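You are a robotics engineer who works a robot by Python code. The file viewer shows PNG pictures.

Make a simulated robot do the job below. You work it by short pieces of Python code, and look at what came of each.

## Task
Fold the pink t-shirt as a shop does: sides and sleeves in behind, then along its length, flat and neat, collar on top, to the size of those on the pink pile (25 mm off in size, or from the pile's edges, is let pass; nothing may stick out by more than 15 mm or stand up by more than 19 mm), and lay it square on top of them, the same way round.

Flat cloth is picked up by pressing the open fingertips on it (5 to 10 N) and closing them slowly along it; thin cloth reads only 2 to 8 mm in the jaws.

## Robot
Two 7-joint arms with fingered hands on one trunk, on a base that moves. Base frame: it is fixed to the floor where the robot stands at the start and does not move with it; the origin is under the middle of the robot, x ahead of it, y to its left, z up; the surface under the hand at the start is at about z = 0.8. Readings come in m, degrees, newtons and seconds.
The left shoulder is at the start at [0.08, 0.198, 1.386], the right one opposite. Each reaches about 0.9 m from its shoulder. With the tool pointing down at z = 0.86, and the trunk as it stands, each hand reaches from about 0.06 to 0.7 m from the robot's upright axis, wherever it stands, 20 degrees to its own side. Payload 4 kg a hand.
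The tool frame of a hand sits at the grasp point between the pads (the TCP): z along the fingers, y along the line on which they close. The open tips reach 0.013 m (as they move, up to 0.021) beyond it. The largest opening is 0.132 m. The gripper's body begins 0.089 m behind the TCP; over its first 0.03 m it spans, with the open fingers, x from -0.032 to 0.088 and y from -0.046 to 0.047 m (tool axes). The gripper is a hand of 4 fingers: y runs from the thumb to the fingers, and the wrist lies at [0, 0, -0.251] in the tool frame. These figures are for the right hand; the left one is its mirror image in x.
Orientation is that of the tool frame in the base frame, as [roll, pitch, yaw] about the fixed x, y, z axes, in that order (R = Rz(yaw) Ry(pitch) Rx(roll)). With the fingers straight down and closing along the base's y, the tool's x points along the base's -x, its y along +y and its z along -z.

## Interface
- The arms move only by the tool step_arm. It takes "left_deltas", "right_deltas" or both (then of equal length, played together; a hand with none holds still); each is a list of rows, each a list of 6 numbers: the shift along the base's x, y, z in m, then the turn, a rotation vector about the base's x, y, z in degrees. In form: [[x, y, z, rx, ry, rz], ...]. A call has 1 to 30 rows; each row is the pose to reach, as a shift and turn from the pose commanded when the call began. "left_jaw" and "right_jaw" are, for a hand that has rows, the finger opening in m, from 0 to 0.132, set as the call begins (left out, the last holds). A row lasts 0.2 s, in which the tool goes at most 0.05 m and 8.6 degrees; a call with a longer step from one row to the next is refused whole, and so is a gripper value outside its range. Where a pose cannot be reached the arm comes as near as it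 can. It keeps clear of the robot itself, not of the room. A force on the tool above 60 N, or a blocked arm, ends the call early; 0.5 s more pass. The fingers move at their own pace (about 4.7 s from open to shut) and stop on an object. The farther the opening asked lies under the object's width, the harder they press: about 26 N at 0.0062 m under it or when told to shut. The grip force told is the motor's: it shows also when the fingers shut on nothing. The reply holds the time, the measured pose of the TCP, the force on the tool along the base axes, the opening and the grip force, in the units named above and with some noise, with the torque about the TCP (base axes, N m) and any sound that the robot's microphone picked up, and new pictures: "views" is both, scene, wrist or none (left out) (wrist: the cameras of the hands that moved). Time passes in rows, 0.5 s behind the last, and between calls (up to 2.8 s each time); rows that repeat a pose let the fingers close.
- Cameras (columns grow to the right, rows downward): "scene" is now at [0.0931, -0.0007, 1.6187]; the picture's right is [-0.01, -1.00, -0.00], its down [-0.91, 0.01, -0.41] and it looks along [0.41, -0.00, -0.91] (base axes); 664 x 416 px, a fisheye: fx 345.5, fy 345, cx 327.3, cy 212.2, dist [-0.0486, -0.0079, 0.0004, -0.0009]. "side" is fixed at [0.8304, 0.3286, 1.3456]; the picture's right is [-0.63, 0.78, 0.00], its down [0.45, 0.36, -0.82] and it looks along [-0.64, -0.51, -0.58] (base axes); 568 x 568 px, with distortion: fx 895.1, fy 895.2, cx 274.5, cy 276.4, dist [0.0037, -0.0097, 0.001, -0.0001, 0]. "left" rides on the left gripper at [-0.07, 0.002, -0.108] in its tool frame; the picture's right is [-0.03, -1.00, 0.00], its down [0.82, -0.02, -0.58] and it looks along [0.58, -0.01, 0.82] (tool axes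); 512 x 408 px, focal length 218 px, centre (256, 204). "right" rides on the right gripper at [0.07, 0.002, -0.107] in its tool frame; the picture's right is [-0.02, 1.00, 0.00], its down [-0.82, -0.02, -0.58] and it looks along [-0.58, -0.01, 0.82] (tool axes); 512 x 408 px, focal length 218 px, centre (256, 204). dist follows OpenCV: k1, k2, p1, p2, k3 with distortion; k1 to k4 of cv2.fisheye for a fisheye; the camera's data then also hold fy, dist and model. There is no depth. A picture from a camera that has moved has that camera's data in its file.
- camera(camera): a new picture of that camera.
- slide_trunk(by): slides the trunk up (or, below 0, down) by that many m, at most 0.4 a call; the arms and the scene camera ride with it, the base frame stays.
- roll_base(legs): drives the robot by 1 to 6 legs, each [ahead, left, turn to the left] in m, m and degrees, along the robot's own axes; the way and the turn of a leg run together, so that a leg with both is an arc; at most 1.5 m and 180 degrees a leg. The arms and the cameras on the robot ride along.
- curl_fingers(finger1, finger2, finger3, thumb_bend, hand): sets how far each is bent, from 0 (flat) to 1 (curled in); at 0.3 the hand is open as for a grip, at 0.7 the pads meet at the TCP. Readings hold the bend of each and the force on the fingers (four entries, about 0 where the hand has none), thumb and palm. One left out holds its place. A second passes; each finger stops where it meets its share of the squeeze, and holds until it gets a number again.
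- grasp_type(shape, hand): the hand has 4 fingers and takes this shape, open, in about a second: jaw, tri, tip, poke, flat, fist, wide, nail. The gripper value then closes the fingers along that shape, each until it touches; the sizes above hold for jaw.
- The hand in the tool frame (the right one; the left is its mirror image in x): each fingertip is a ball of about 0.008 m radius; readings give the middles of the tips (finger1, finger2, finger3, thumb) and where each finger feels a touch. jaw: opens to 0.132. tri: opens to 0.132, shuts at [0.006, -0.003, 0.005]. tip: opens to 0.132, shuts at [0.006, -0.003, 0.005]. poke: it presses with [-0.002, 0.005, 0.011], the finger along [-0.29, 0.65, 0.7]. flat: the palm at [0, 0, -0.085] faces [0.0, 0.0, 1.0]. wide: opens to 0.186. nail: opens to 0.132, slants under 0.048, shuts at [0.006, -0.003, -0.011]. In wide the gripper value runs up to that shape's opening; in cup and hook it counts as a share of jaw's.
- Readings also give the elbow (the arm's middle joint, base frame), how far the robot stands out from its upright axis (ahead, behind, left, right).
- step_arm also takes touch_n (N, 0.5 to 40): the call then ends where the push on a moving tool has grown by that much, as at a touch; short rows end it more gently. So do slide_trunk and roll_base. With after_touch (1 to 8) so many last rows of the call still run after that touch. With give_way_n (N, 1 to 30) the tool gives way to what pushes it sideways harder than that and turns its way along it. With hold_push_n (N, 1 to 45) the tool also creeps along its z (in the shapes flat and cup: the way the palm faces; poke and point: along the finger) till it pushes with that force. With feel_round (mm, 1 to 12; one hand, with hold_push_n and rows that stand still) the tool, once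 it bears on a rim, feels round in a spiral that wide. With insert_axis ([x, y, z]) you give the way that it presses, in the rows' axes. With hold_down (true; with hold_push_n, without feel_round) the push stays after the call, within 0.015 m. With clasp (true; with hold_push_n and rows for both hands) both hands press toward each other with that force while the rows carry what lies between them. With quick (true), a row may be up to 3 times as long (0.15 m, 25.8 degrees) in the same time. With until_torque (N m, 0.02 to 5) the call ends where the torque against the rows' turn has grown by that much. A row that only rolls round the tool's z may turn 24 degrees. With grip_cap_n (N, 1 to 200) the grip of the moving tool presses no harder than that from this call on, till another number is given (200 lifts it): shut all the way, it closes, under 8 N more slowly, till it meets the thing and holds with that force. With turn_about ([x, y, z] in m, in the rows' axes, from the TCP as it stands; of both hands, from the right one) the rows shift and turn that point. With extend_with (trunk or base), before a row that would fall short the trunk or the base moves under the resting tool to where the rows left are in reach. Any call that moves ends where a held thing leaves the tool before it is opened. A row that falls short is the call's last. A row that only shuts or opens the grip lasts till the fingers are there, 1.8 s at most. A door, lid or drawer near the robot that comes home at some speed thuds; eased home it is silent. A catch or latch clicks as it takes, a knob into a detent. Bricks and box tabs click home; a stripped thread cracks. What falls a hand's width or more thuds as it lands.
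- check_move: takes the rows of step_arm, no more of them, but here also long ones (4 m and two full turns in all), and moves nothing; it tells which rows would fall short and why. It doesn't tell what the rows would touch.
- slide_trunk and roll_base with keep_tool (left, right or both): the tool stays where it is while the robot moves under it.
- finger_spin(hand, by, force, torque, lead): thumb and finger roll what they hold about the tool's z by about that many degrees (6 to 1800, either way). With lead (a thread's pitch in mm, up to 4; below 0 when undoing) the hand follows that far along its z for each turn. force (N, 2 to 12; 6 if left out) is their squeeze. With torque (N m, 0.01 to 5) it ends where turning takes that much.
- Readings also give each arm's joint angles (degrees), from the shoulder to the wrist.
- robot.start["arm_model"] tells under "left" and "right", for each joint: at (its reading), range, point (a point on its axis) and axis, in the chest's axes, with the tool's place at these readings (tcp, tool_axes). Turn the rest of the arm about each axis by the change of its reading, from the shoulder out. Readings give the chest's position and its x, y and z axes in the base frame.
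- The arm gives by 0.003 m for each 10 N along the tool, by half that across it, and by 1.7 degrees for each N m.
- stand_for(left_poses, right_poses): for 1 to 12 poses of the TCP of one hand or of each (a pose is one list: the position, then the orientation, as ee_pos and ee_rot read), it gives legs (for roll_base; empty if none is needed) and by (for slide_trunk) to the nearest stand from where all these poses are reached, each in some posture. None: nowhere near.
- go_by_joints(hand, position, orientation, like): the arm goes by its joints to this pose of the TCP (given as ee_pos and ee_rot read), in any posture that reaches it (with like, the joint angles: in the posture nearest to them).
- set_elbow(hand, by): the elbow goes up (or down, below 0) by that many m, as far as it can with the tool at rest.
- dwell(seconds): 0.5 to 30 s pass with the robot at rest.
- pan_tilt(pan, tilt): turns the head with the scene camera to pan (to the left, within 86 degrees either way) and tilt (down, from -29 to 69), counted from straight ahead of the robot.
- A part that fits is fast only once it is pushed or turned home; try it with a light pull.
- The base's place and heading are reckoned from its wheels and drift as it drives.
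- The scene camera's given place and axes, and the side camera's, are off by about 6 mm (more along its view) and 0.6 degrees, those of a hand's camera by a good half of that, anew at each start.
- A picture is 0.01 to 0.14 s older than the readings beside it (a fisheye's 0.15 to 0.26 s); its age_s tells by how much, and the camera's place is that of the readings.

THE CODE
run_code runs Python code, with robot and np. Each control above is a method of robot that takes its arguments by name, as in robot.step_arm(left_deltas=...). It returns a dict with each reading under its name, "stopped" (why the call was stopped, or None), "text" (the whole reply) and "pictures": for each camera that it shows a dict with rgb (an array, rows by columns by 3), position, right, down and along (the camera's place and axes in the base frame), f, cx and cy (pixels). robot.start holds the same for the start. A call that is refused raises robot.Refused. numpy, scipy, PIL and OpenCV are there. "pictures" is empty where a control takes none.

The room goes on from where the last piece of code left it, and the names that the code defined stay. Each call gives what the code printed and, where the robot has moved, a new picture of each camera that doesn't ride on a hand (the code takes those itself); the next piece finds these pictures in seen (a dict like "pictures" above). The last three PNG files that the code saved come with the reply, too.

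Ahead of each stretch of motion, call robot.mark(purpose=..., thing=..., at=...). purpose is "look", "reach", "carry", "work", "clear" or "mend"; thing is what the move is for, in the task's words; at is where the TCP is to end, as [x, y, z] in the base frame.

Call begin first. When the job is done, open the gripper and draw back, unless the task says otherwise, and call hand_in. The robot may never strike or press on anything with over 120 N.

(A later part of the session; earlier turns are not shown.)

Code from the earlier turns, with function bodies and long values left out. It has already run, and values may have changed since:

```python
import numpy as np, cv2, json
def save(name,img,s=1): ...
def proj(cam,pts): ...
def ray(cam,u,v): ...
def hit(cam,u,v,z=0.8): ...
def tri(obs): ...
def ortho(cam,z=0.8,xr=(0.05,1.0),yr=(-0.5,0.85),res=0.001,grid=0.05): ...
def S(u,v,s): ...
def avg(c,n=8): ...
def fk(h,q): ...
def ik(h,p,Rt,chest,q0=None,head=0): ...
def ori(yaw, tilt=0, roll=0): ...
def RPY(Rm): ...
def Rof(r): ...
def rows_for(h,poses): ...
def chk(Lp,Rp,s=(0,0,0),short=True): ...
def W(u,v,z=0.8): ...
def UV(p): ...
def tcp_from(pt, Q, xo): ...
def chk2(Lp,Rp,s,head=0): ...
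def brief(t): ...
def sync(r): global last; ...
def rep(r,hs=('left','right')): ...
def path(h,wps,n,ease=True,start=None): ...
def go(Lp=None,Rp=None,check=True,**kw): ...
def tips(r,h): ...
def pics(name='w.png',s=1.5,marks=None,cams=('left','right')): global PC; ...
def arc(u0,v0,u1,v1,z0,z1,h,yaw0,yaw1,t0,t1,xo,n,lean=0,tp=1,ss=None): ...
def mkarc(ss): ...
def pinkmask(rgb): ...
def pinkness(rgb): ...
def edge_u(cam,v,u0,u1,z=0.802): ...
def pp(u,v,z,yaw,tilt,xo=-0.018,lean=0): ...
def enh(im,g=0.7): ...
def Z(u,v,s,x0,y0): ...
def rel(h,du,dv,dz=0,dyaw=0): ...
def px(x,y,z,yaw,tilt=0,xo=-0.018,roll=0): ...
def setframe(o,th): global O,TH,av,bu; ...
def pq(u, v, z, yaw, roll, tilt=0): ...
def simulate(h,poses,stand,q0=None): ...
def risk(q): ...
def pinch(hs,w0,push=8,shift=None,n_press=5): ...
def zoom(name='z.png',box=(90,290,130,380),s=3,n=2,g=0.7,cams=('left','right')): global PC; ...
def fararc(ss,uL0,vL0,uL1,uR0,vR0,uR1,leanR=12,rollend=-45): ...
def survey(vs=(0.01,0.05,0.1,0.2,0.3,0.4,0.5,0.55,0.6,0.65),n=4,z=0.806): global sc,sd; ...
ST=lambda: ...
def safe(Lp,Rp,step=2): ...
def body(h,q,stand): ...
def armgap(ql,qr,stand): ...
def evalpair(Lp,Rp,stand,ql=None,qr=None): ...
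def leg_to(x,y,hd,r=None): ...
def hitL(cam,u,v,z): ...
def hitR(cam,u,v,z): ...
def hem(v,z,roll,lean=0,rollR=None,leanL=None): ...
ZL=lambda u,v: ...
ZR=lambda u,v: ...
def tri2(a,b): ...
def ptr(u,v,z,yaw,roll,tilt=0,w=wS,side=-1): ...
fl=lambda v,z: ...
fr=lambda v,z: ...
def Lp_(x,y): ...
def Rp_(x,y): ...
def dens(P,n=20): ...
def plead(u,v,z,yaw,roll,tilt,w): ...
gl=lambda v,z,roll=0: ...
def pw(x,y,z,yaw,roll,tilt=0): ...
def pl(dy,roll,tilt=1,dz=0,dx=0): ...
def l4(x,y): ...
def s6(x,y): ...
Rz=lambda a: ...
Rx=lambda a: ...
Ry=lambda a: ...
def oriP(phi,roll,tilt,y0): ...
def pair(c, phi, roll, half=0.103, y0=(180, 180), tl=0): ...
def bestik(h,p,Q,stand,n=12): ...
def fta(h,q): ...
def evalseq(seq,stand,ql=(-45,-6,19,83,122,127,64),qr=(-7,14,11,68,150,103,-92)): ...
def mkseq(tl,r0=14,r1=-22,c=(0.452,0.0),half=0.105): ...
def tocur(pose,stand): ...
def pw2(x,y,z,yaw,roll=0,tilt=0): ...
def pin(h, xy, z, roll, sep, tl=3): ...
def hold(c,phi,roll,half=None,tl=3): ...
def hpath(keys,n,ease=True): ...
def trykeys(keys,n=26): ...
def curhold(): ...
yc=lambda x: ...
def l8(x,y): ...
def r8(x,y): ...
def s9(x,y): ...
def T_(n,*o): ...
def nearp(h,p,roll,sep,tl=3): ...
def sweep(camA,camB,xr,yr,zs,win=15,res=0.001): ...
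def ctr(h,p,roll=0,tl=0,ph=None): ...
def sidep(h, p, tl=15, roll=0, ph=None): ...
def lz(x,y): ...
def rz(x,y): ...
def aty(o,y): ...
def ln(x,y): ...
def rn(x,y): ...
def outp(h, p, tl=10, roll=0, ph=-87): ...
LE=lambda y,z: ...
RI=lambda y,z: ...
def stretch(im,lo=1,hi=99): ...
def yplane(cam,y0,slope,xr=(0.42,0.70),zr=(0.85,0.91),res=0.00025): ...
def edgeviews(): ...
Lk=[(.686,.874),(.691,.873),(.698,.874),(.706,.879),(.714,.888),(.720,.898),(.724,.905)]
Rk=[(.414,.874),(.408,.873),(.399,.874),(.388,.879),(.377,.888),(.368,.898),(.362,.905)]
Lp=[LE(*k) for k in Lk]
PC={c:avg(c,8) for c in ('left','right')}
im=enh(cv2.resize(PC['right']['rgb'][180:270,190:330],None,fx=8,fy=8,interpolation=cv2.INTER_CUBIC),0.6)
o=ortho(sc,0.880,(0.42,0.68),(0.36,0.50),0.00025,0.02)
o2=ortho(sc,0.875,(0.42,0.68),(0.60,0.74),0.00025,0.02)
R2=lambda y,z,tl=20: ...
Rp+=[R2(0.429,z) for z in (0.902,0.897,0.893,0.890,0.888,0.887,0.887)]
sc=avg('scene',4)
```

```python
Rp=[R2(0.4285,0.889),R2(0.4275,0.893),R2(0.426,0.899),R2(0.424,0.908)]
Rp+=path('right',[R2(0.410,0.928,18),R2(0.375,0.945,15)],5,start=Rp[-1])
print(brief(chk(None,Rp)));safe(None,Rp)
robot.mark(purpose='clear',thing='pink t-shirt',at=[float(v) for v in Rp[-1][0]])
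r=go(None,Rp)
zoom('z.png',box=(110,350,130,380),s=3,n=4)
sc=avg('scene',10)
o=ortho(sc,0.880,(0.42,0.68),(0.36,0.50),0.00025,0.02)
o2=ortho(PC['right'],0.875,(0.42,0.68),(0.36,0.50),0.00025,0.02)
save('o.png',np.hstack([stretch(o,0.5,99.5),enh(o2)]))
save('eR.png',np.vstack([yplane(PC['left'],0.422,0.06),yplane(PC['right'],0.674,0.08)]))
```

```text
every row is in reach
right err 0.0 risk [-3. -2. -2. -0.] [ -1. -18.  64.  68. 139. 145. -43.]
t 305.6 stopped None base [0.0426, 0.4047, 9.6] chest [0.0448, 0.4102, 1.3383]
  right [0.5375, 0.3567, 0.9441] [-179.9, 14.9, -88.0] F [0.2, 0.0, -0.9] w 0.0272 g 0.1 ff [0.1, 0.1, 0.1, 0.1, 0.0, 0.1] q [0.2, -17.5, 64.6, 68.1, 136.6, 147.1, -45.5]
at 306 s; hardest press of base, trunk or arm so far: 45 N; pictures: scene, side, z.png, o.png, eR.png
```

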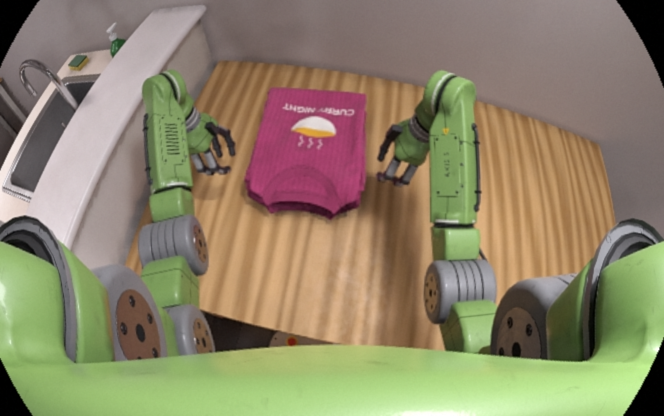

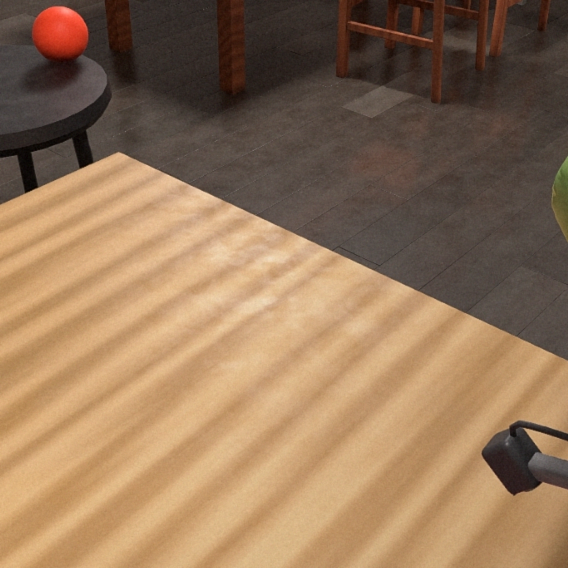

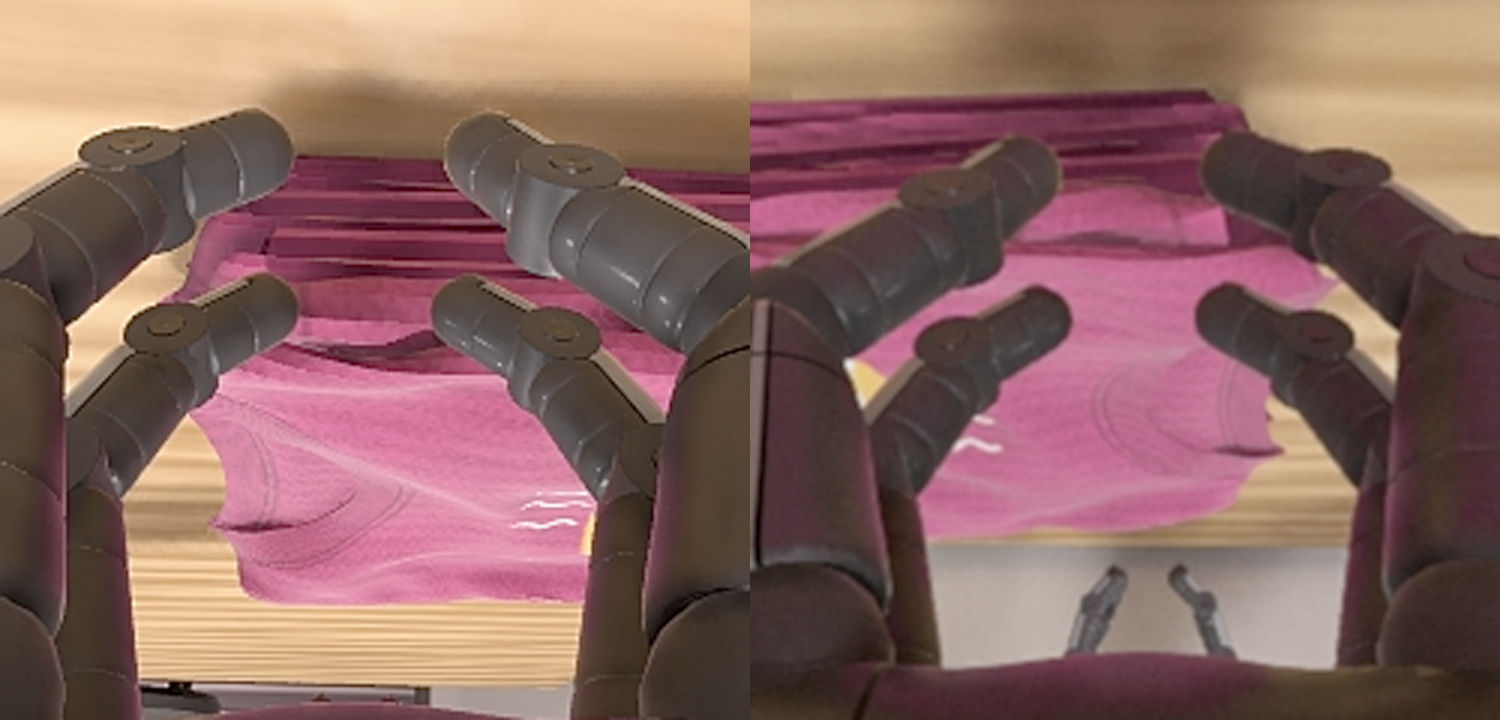

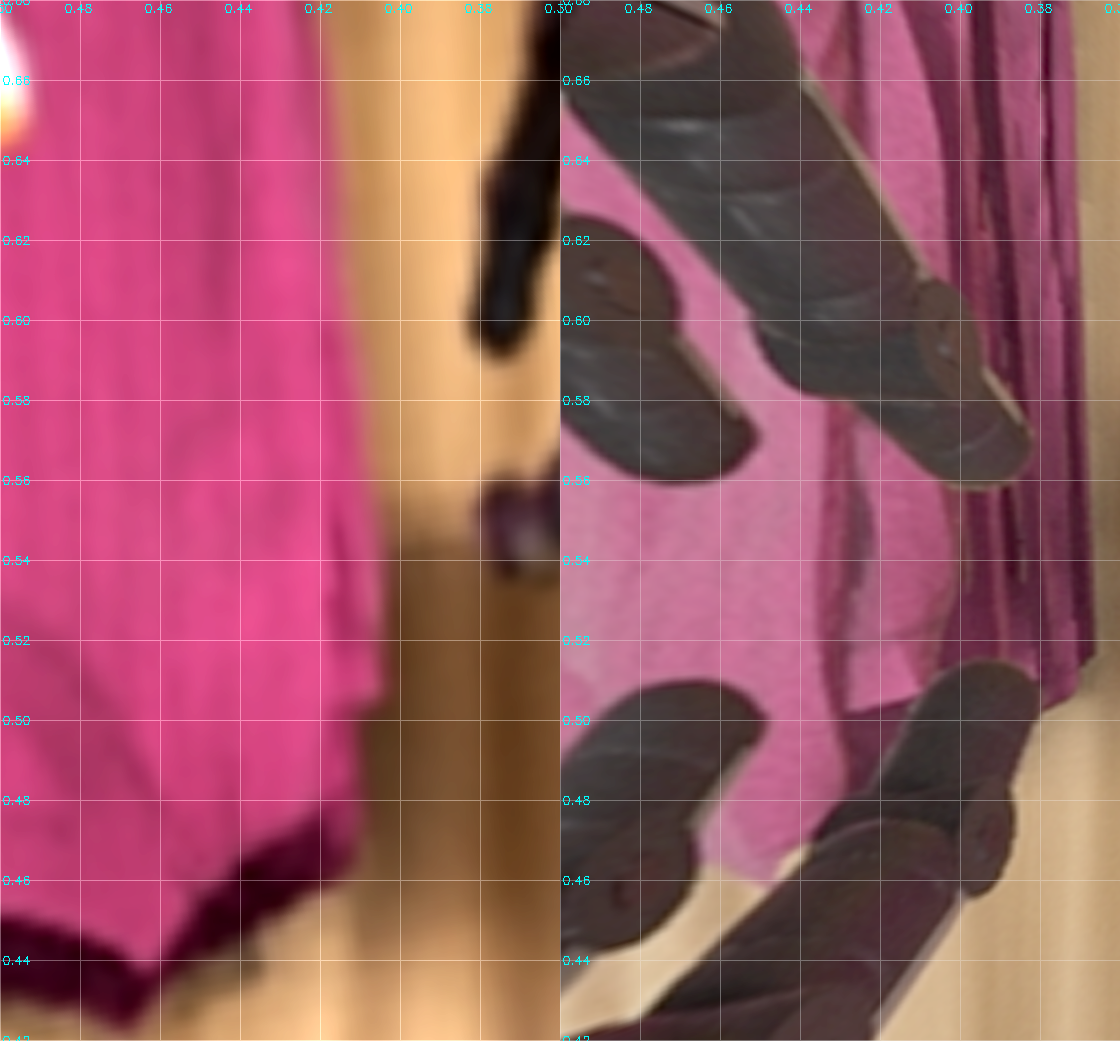

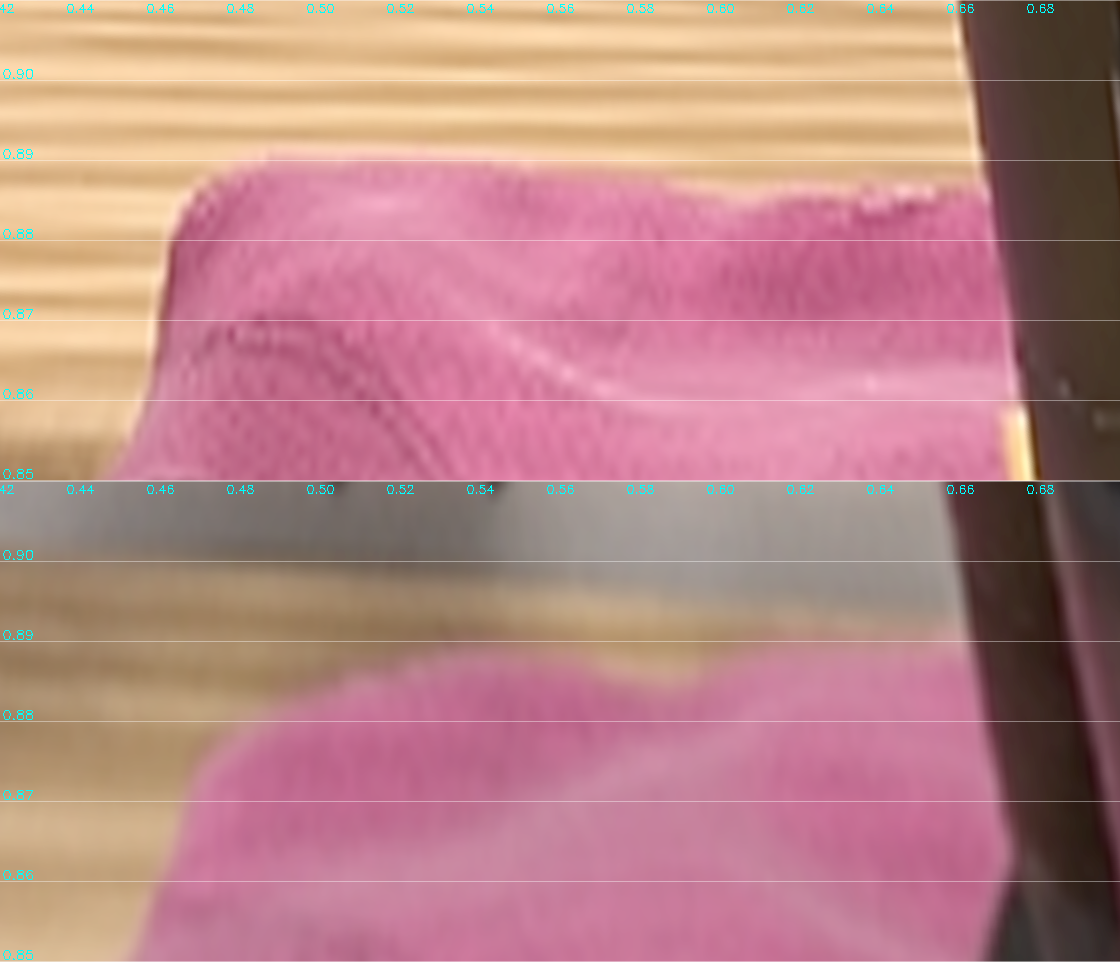

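```python
for (eL,eR) in [((0.49,0.735,1.00),(0.50,0.32,1.02)),((0.50,0.735,0.99),(0.51,0.31,1.00)),((0.47,0.73,1.02),(0.48,0.31,1.02))]:
  for roll in (0,15,-15):
    Lp=path('left',[sidep('left',eL,12,roll,-86.5)],10)
    Rp=path('right',[sidep('right',eR,12,roll,-88)],10)
    print(eL,roll,brief(chk(Lp,Rp)));safe(Lp,Rp)
```

```text
(0.49, 0.735, 1.0) 0 r:10 he shoulder) short by 0.004 m and 0.0 degrees
left err 0.0 risk [1. 2. 5. 7. 8.] [ 16. -10.  83.  40. 122. 160. -87.]
right err 2.8 risk [ 1.  3.  6.  9. 11.] [  6. -36.  94.  62. 120. 163. -65.]
(0.49, 0.735, 1.0) 15 every row is in reach
left err 0.0 risk [ 2.  6. 10. 15. 17.] [ 19. -18.  70.  71. 138. 149. -79.]
right err 0.0 risk [ 1.  3.  5.  9. 11.] [  6. -40.  77.  92. 132. 148. -54.]
(0.49, 0.735, 1.0) -15 r:7,8,9,10 he shoulder) short by 0.011 m and 2.0 degrees
left err 0.0 risk [0. 0. 0. 0. 0.] [ 13.   9.  85.   6. 114. 163. -88.]
right err 31.4 risk [1. 3. 5. 7. 8.] [  7. -25.  94.  42. 123. 163. -63.]
(0.5, 0.735, 0.99) 0 every row is in reach
left err 0.0 risk [0. 2. 3. 4. 5.] [ 15.  -6.  78.  41. 123. 159. -85.]
right err 0.0 risk [ 1.  3.  7. 10. 13.] [  8. -33.  91.  60. 124. 159. -64.]
(0.5, 0.735, 0.99) 15 every row is in reach
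left err 0.0 risk [ 1.  5.  9. 12. 14.] [ 19. -15.  66.  70. 140. 146. -77.]
right err 0.0 risk [ 1.  3.  7. 11. 14.] [  8. -37.  72.  91. 136. 144. -53.]
(0.5, 0.735, 0.99) -15 r:8,9,10 he shoulder) short by 0.009 m and 1.0 degrees
left err 0.0 risk [0. 0. 0. 0. 0.] [ 13.  11.  79.  10. 114. 163. -88.]
right err 20.8 risk [1. 3. 6. 7. 8.] [  8. -19.  94.  31. 121. 163. -66.]
(0.47, 0.73, 1.02) 0 r:9,10 he shoulder) short by 0.006 m and 0.0 degrees
left err 0.3 risk [ 1.  4.  8. 12. 13.] [ 16. -16.  94.  36. 119. 163. -90.]
right err 5.1 risk [ 1.  4.  8. 12. 16.] [  8. -43.  94.  70. 121. 163. -67.]
(0.47, 0.73, 1.02) 15 every row is in reach
left err 0.0 risk [ 2.  8. 14. 20. 24.] [ 20. -24.  78.  71. 134. 154. -84.]
right err 0.0 risk [ 1.  3.  8. 12. 16.] [  8. -45.  77.  96. 132. 149. -56.]
(0.47, 0.73, 1.02) -15 l:10 he shoulder) short by 0.007 m and 1.0 degrees | r:6,7,8,9,10 he shoulder) short by 0.005 m and 1.0 degrees
left err 9.2 risk [0. 1. 1. 0. 0.] [ 13.   4.  94.   3. 114. 163. -89.]
right err 32.3 risk [ 1.  4.  7. 11. 14.] [  8. -35.  94.  55. 123. 163. -64.]
at 306 s; hardest press of base, trunk or arm so far: 45 N; pictures: scene, side
```

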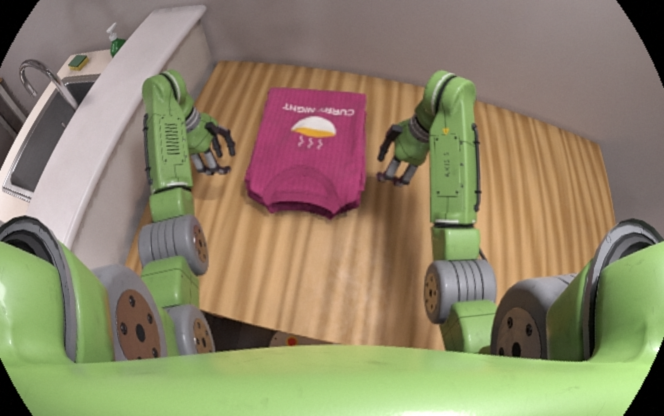

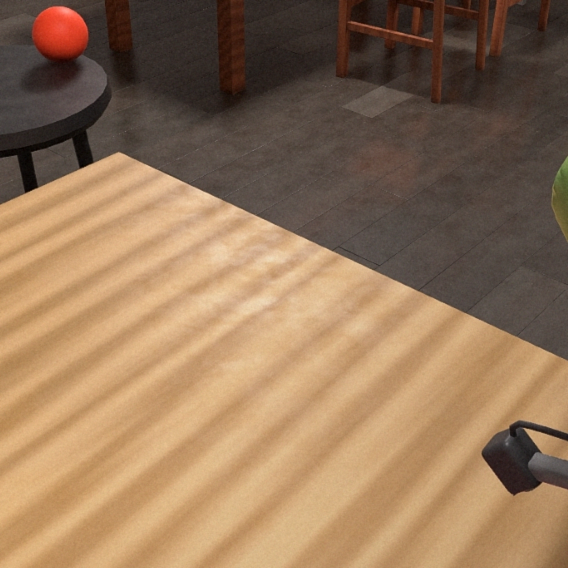

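```python
print(robot.start.get('chest position'))
Lp=path('left',[sidep('left',(0.517,0.735,0.955),15,0,-86.5)],7)
Rp=path('right',[sidep('right',(0.535,0.352,0.955),15,0,-88)],7)
print(brief(chk(Lp,Rp)));safe(Lp,Rp,1)
robot.mark(purpose='clear',thing='pink t-shirt on the pile',at=[float(v) for v in Rp[-1][0]+np.array([0,0,0.10])])
r=go(Lp,Rp,left_jaw=0.10,right_jaw=0.10)
pics('w0.png',1.5)
PC0={c:avg(c,3) for c in ('left','right')}
r=robot.slide_trunk(by=0.10);sync(r);rep(r)
pics('w.png',1.5)
sc=avg('scene',8)
save('o.png',enh(ortho(sc,0.878,(0.35,0.9),(0.3,0.8),0.0006)))
```

```text
[0.0011, -0.0001, 1.386]
every row is in reach
left err 0.0 risk [0. 0. 0. 0. 0. 0. 0.] [ 16.   0.  64.  46. 131. 153. -80.]
right err 0.0 risk [1. 1. 2. 2. 3. 3. 4.] [  4. -20.  69.  66. 134. 150. -51.]
t 307.4 stopped None base [0.0426, 0.4047, 9.6] chest [0.0449, 0.4102, 1.3383]
  left [0.5183, 0.7536, 0.9538] [179.9, -15.2, -86.4] F [-0.8, 2.3, -0.1] w 0.0985 g 0.0 ff [0.0, 0.0, 0.0, 0.0, 0.0, 0.0] q [15.8, 1.1, 62.8, 45.7, 131.3, 152.7, -80.1]
  right [0.5376, 0.3338, 0.9535] [180.0, 14.9, -88.0] F [-0.5, -0.2, 0.1] w 0.0993 g 0.0 ff [0.1, 0.0, 0.0, 0.0, 0.0, 0.0] q [3.5, -19.4, 68.7, 66.4, 134.4, 150.1, -51.0]
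t 309.0 stopped None base [0.0426, 0.4047, 9.6] chest [0.045, 0.4102, 1.4285]
  left [0.5178, 0.754, 1.0482] [179.8, -15.2, -86.4] F [0.8, 2.2, 0.6] w 0.0985 g 0.1 ff [0.1, 0.1, 0.0, 0.0, 0.1, 0.0] q [15.9, 0.4, 65.6, 43.3, 132.0, 151.9, -79.6]
  right [0.538, 0.3335, 1.0488] [180.0, 14.9, -88.0] F [-0.3, -1.1, -0.6] w 0.0993 g 0.0 ff [0.1, 0.1, 0.1, 0.0, 0.0, 0.1] q [3.6, -20.5, 71.9, 64.1, 134.9, 149.5, -50.7]
at 309 s; hardest press of base, trunk or arm so far: 45 N; pictures: scene, side, w0.png, w.png, o.png
```

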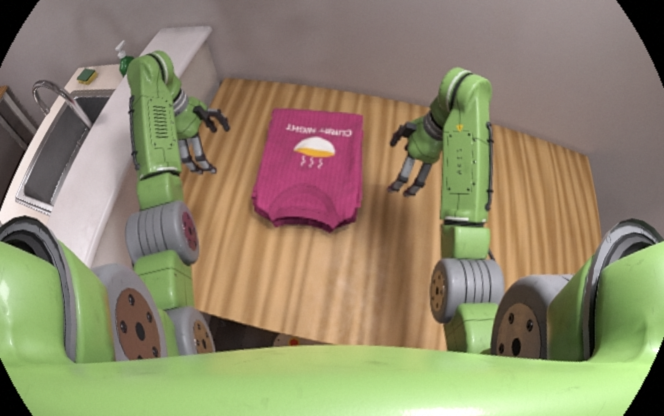

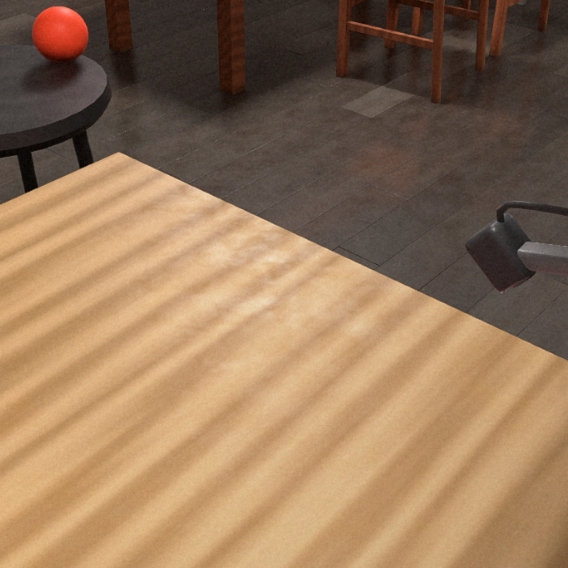

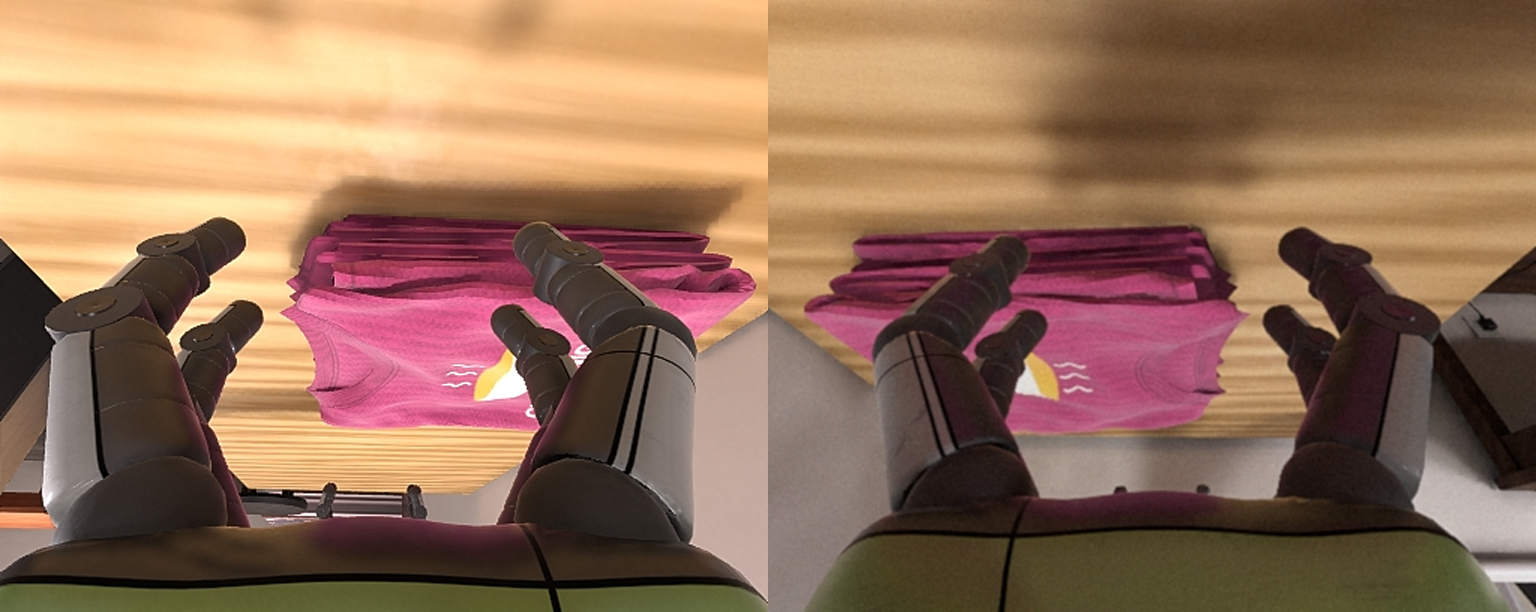

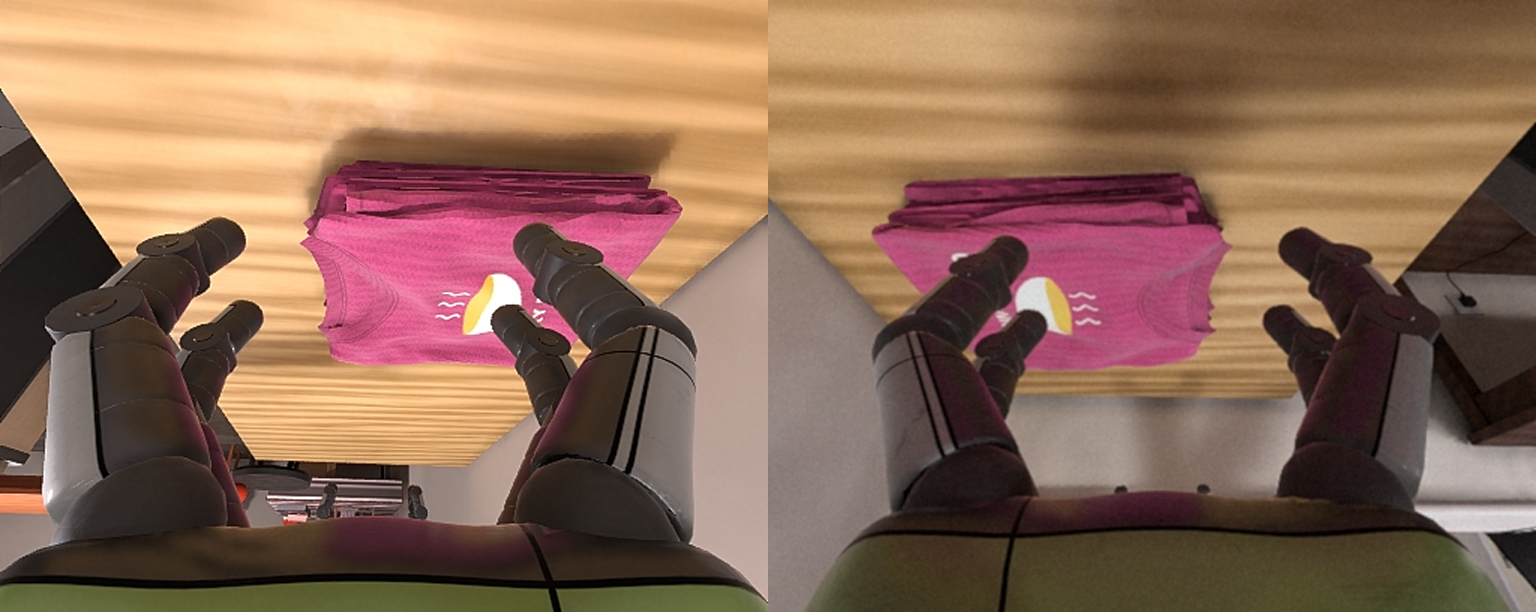

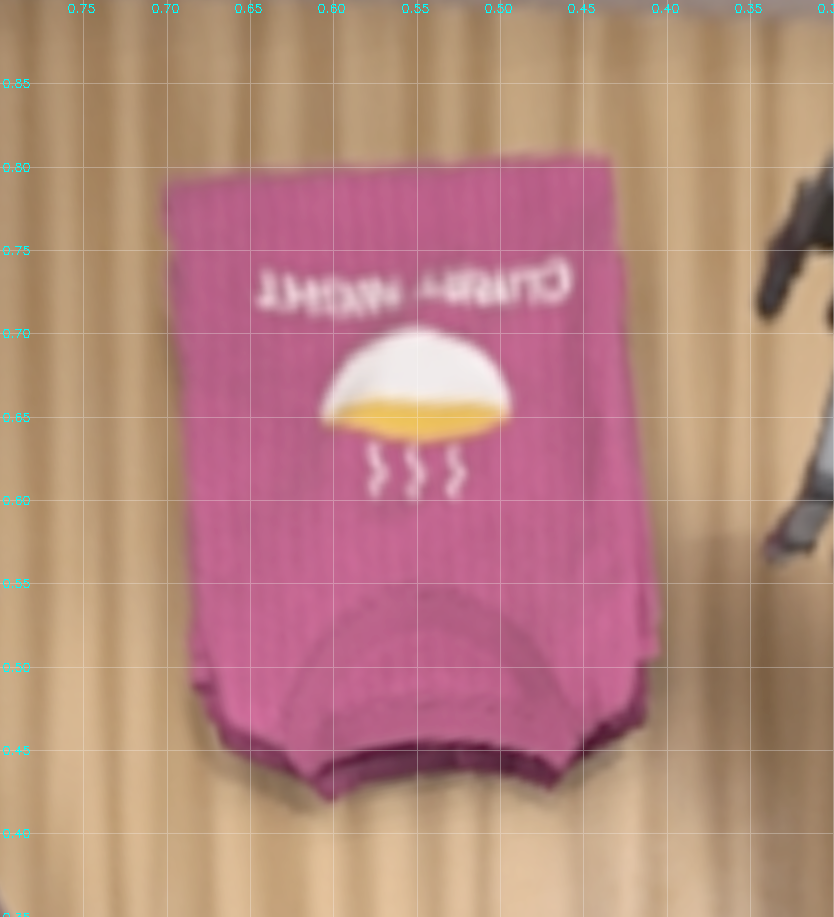

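```python
PC={c:avg(c,5) for c in ('left','right')}
def crop(cam,b,s): return enh(cv2.resize(cam['rgb'][b[0]:b[1],b[2]:b[3]],None,fx=s,fy=s,interpolation=cv2.INTER_CUBIC))
a=crop(PC['left'],(95,255,185,465),5);b=crop(PC['right'],(95,255,55,335),5)
save('z.png',np.vstack([a,b]))
def yplane2(cam,y0,slope): return yplane(cam,y0,slope,xr=(0.42,0.84),zr=(0.84,0.91),res=0.0003)
save('eR.png',np.vstack([yplane2(PC0['left'],0.682,0.075),yplane2(PC0['right'],0.417,0.06)]))
```

```text
at 309 s; hardest press of base, trunk or arm so far: 45 N; pictures: z.png, eR.png
```

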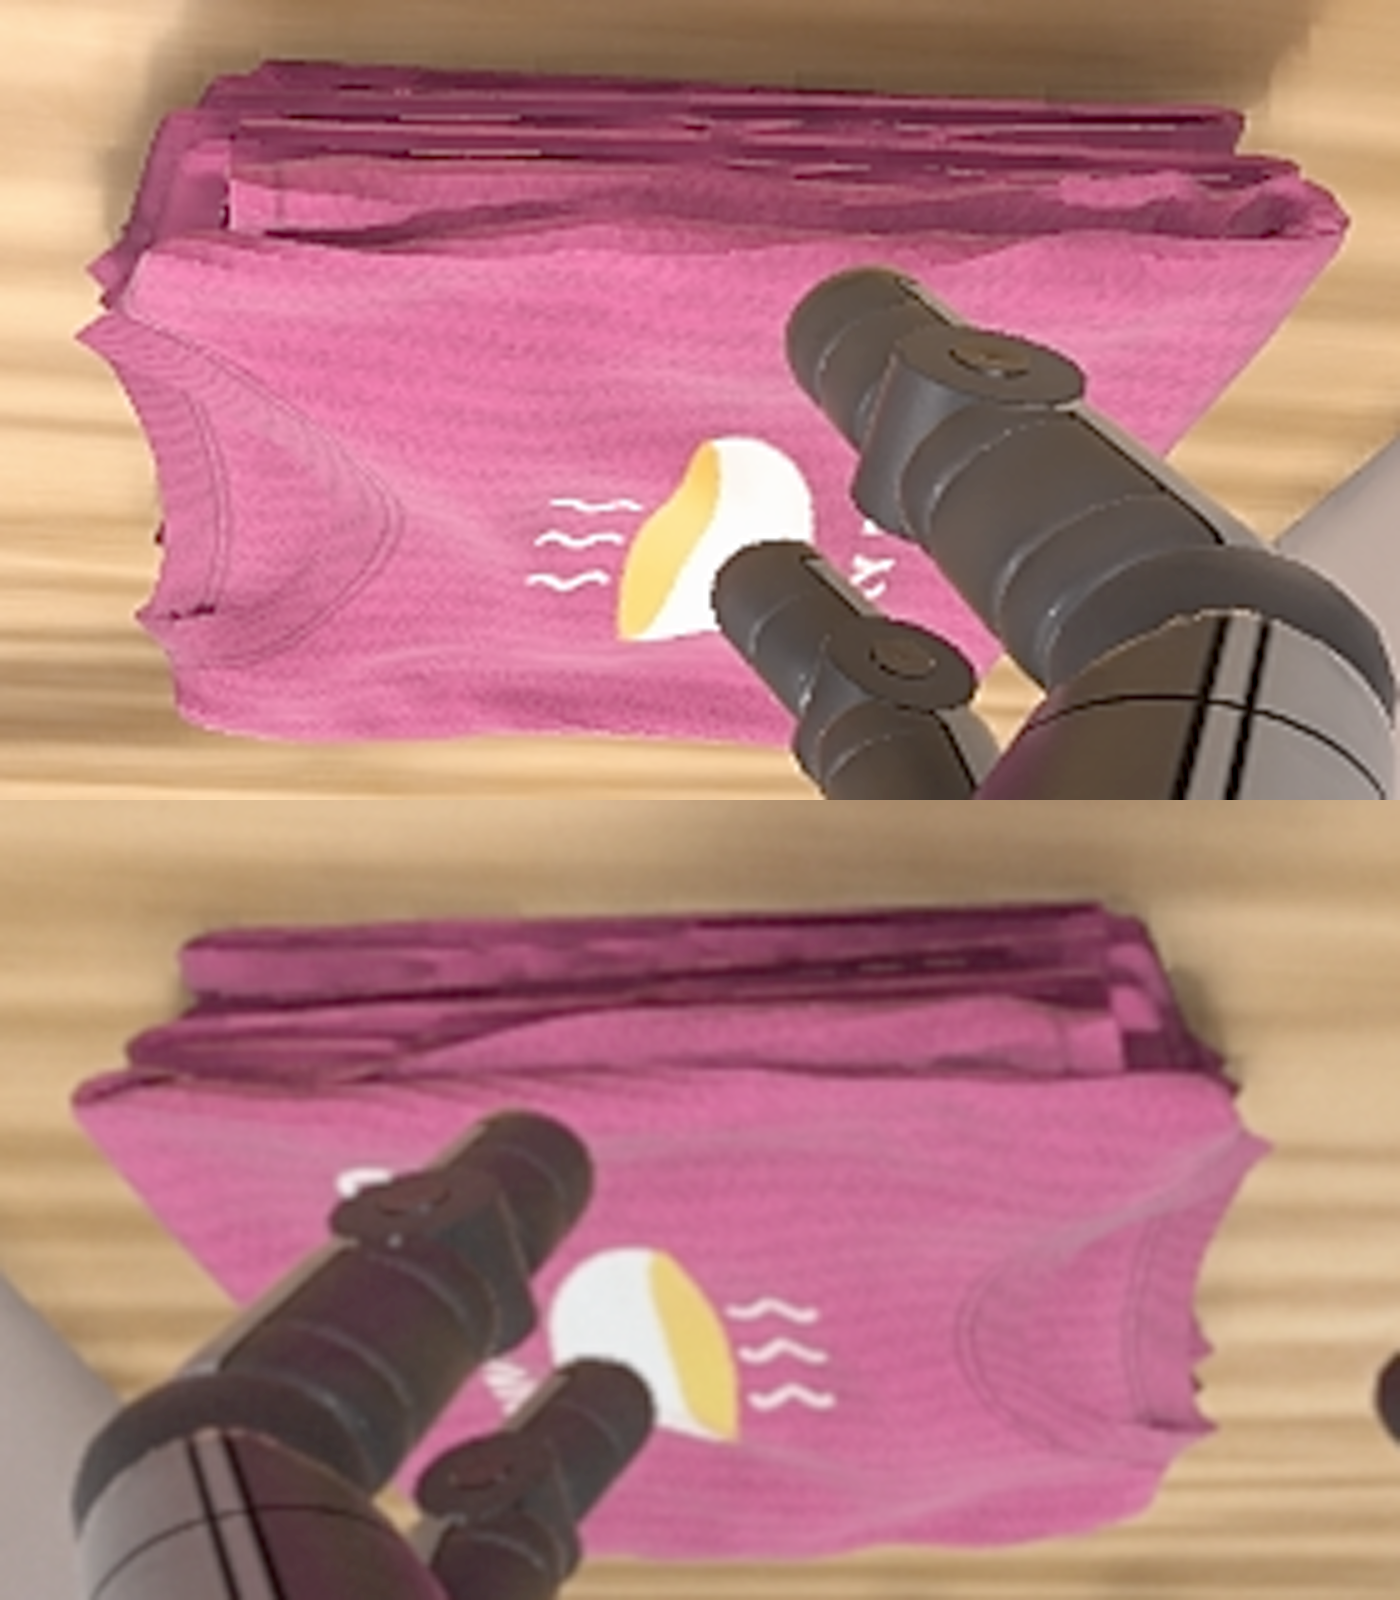

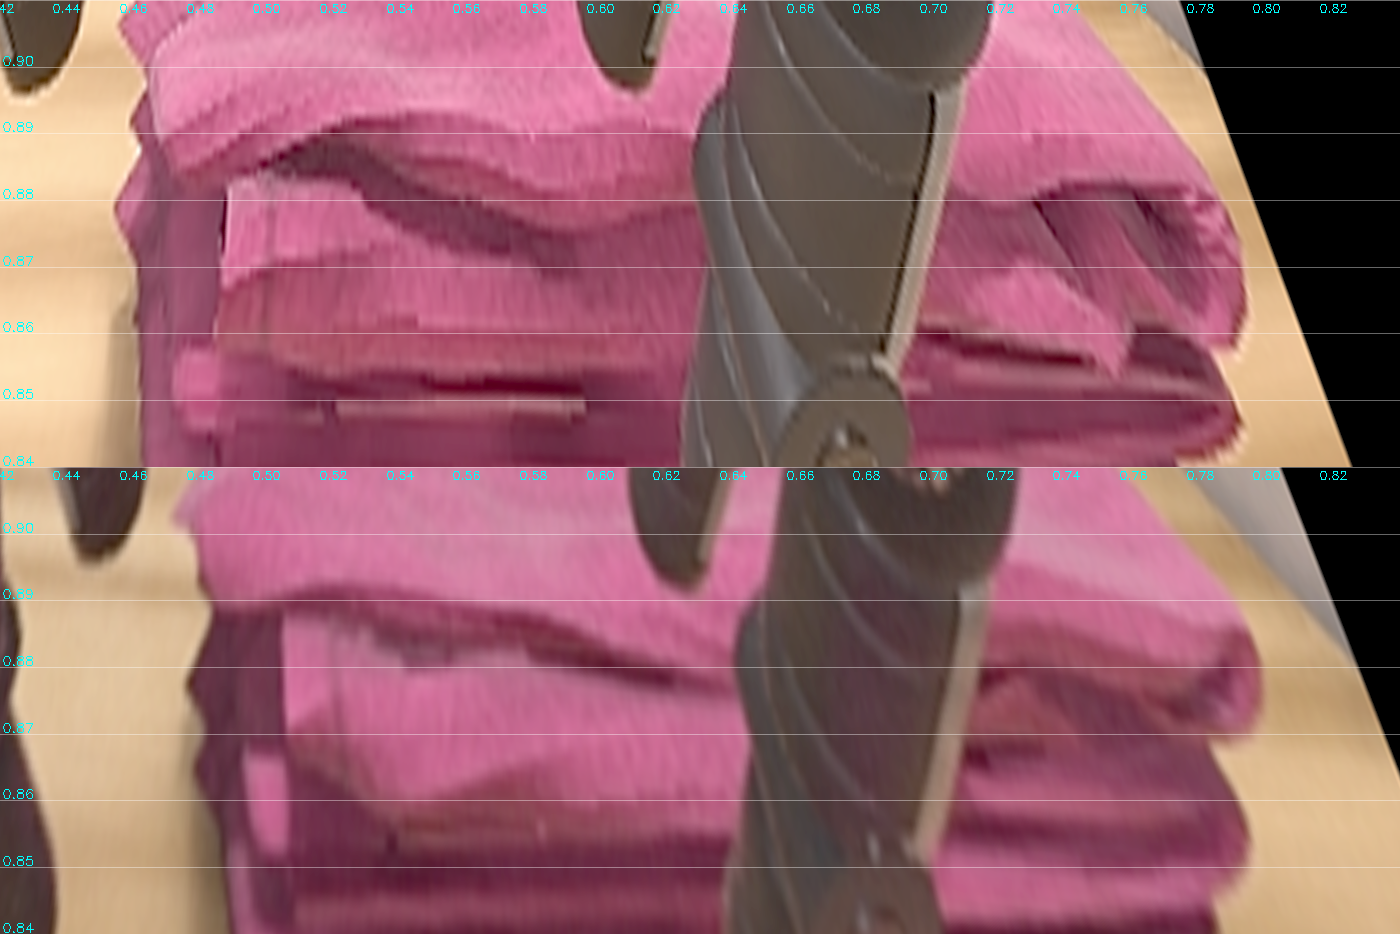

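Request:
hand_in()

```text
Handed in.
```

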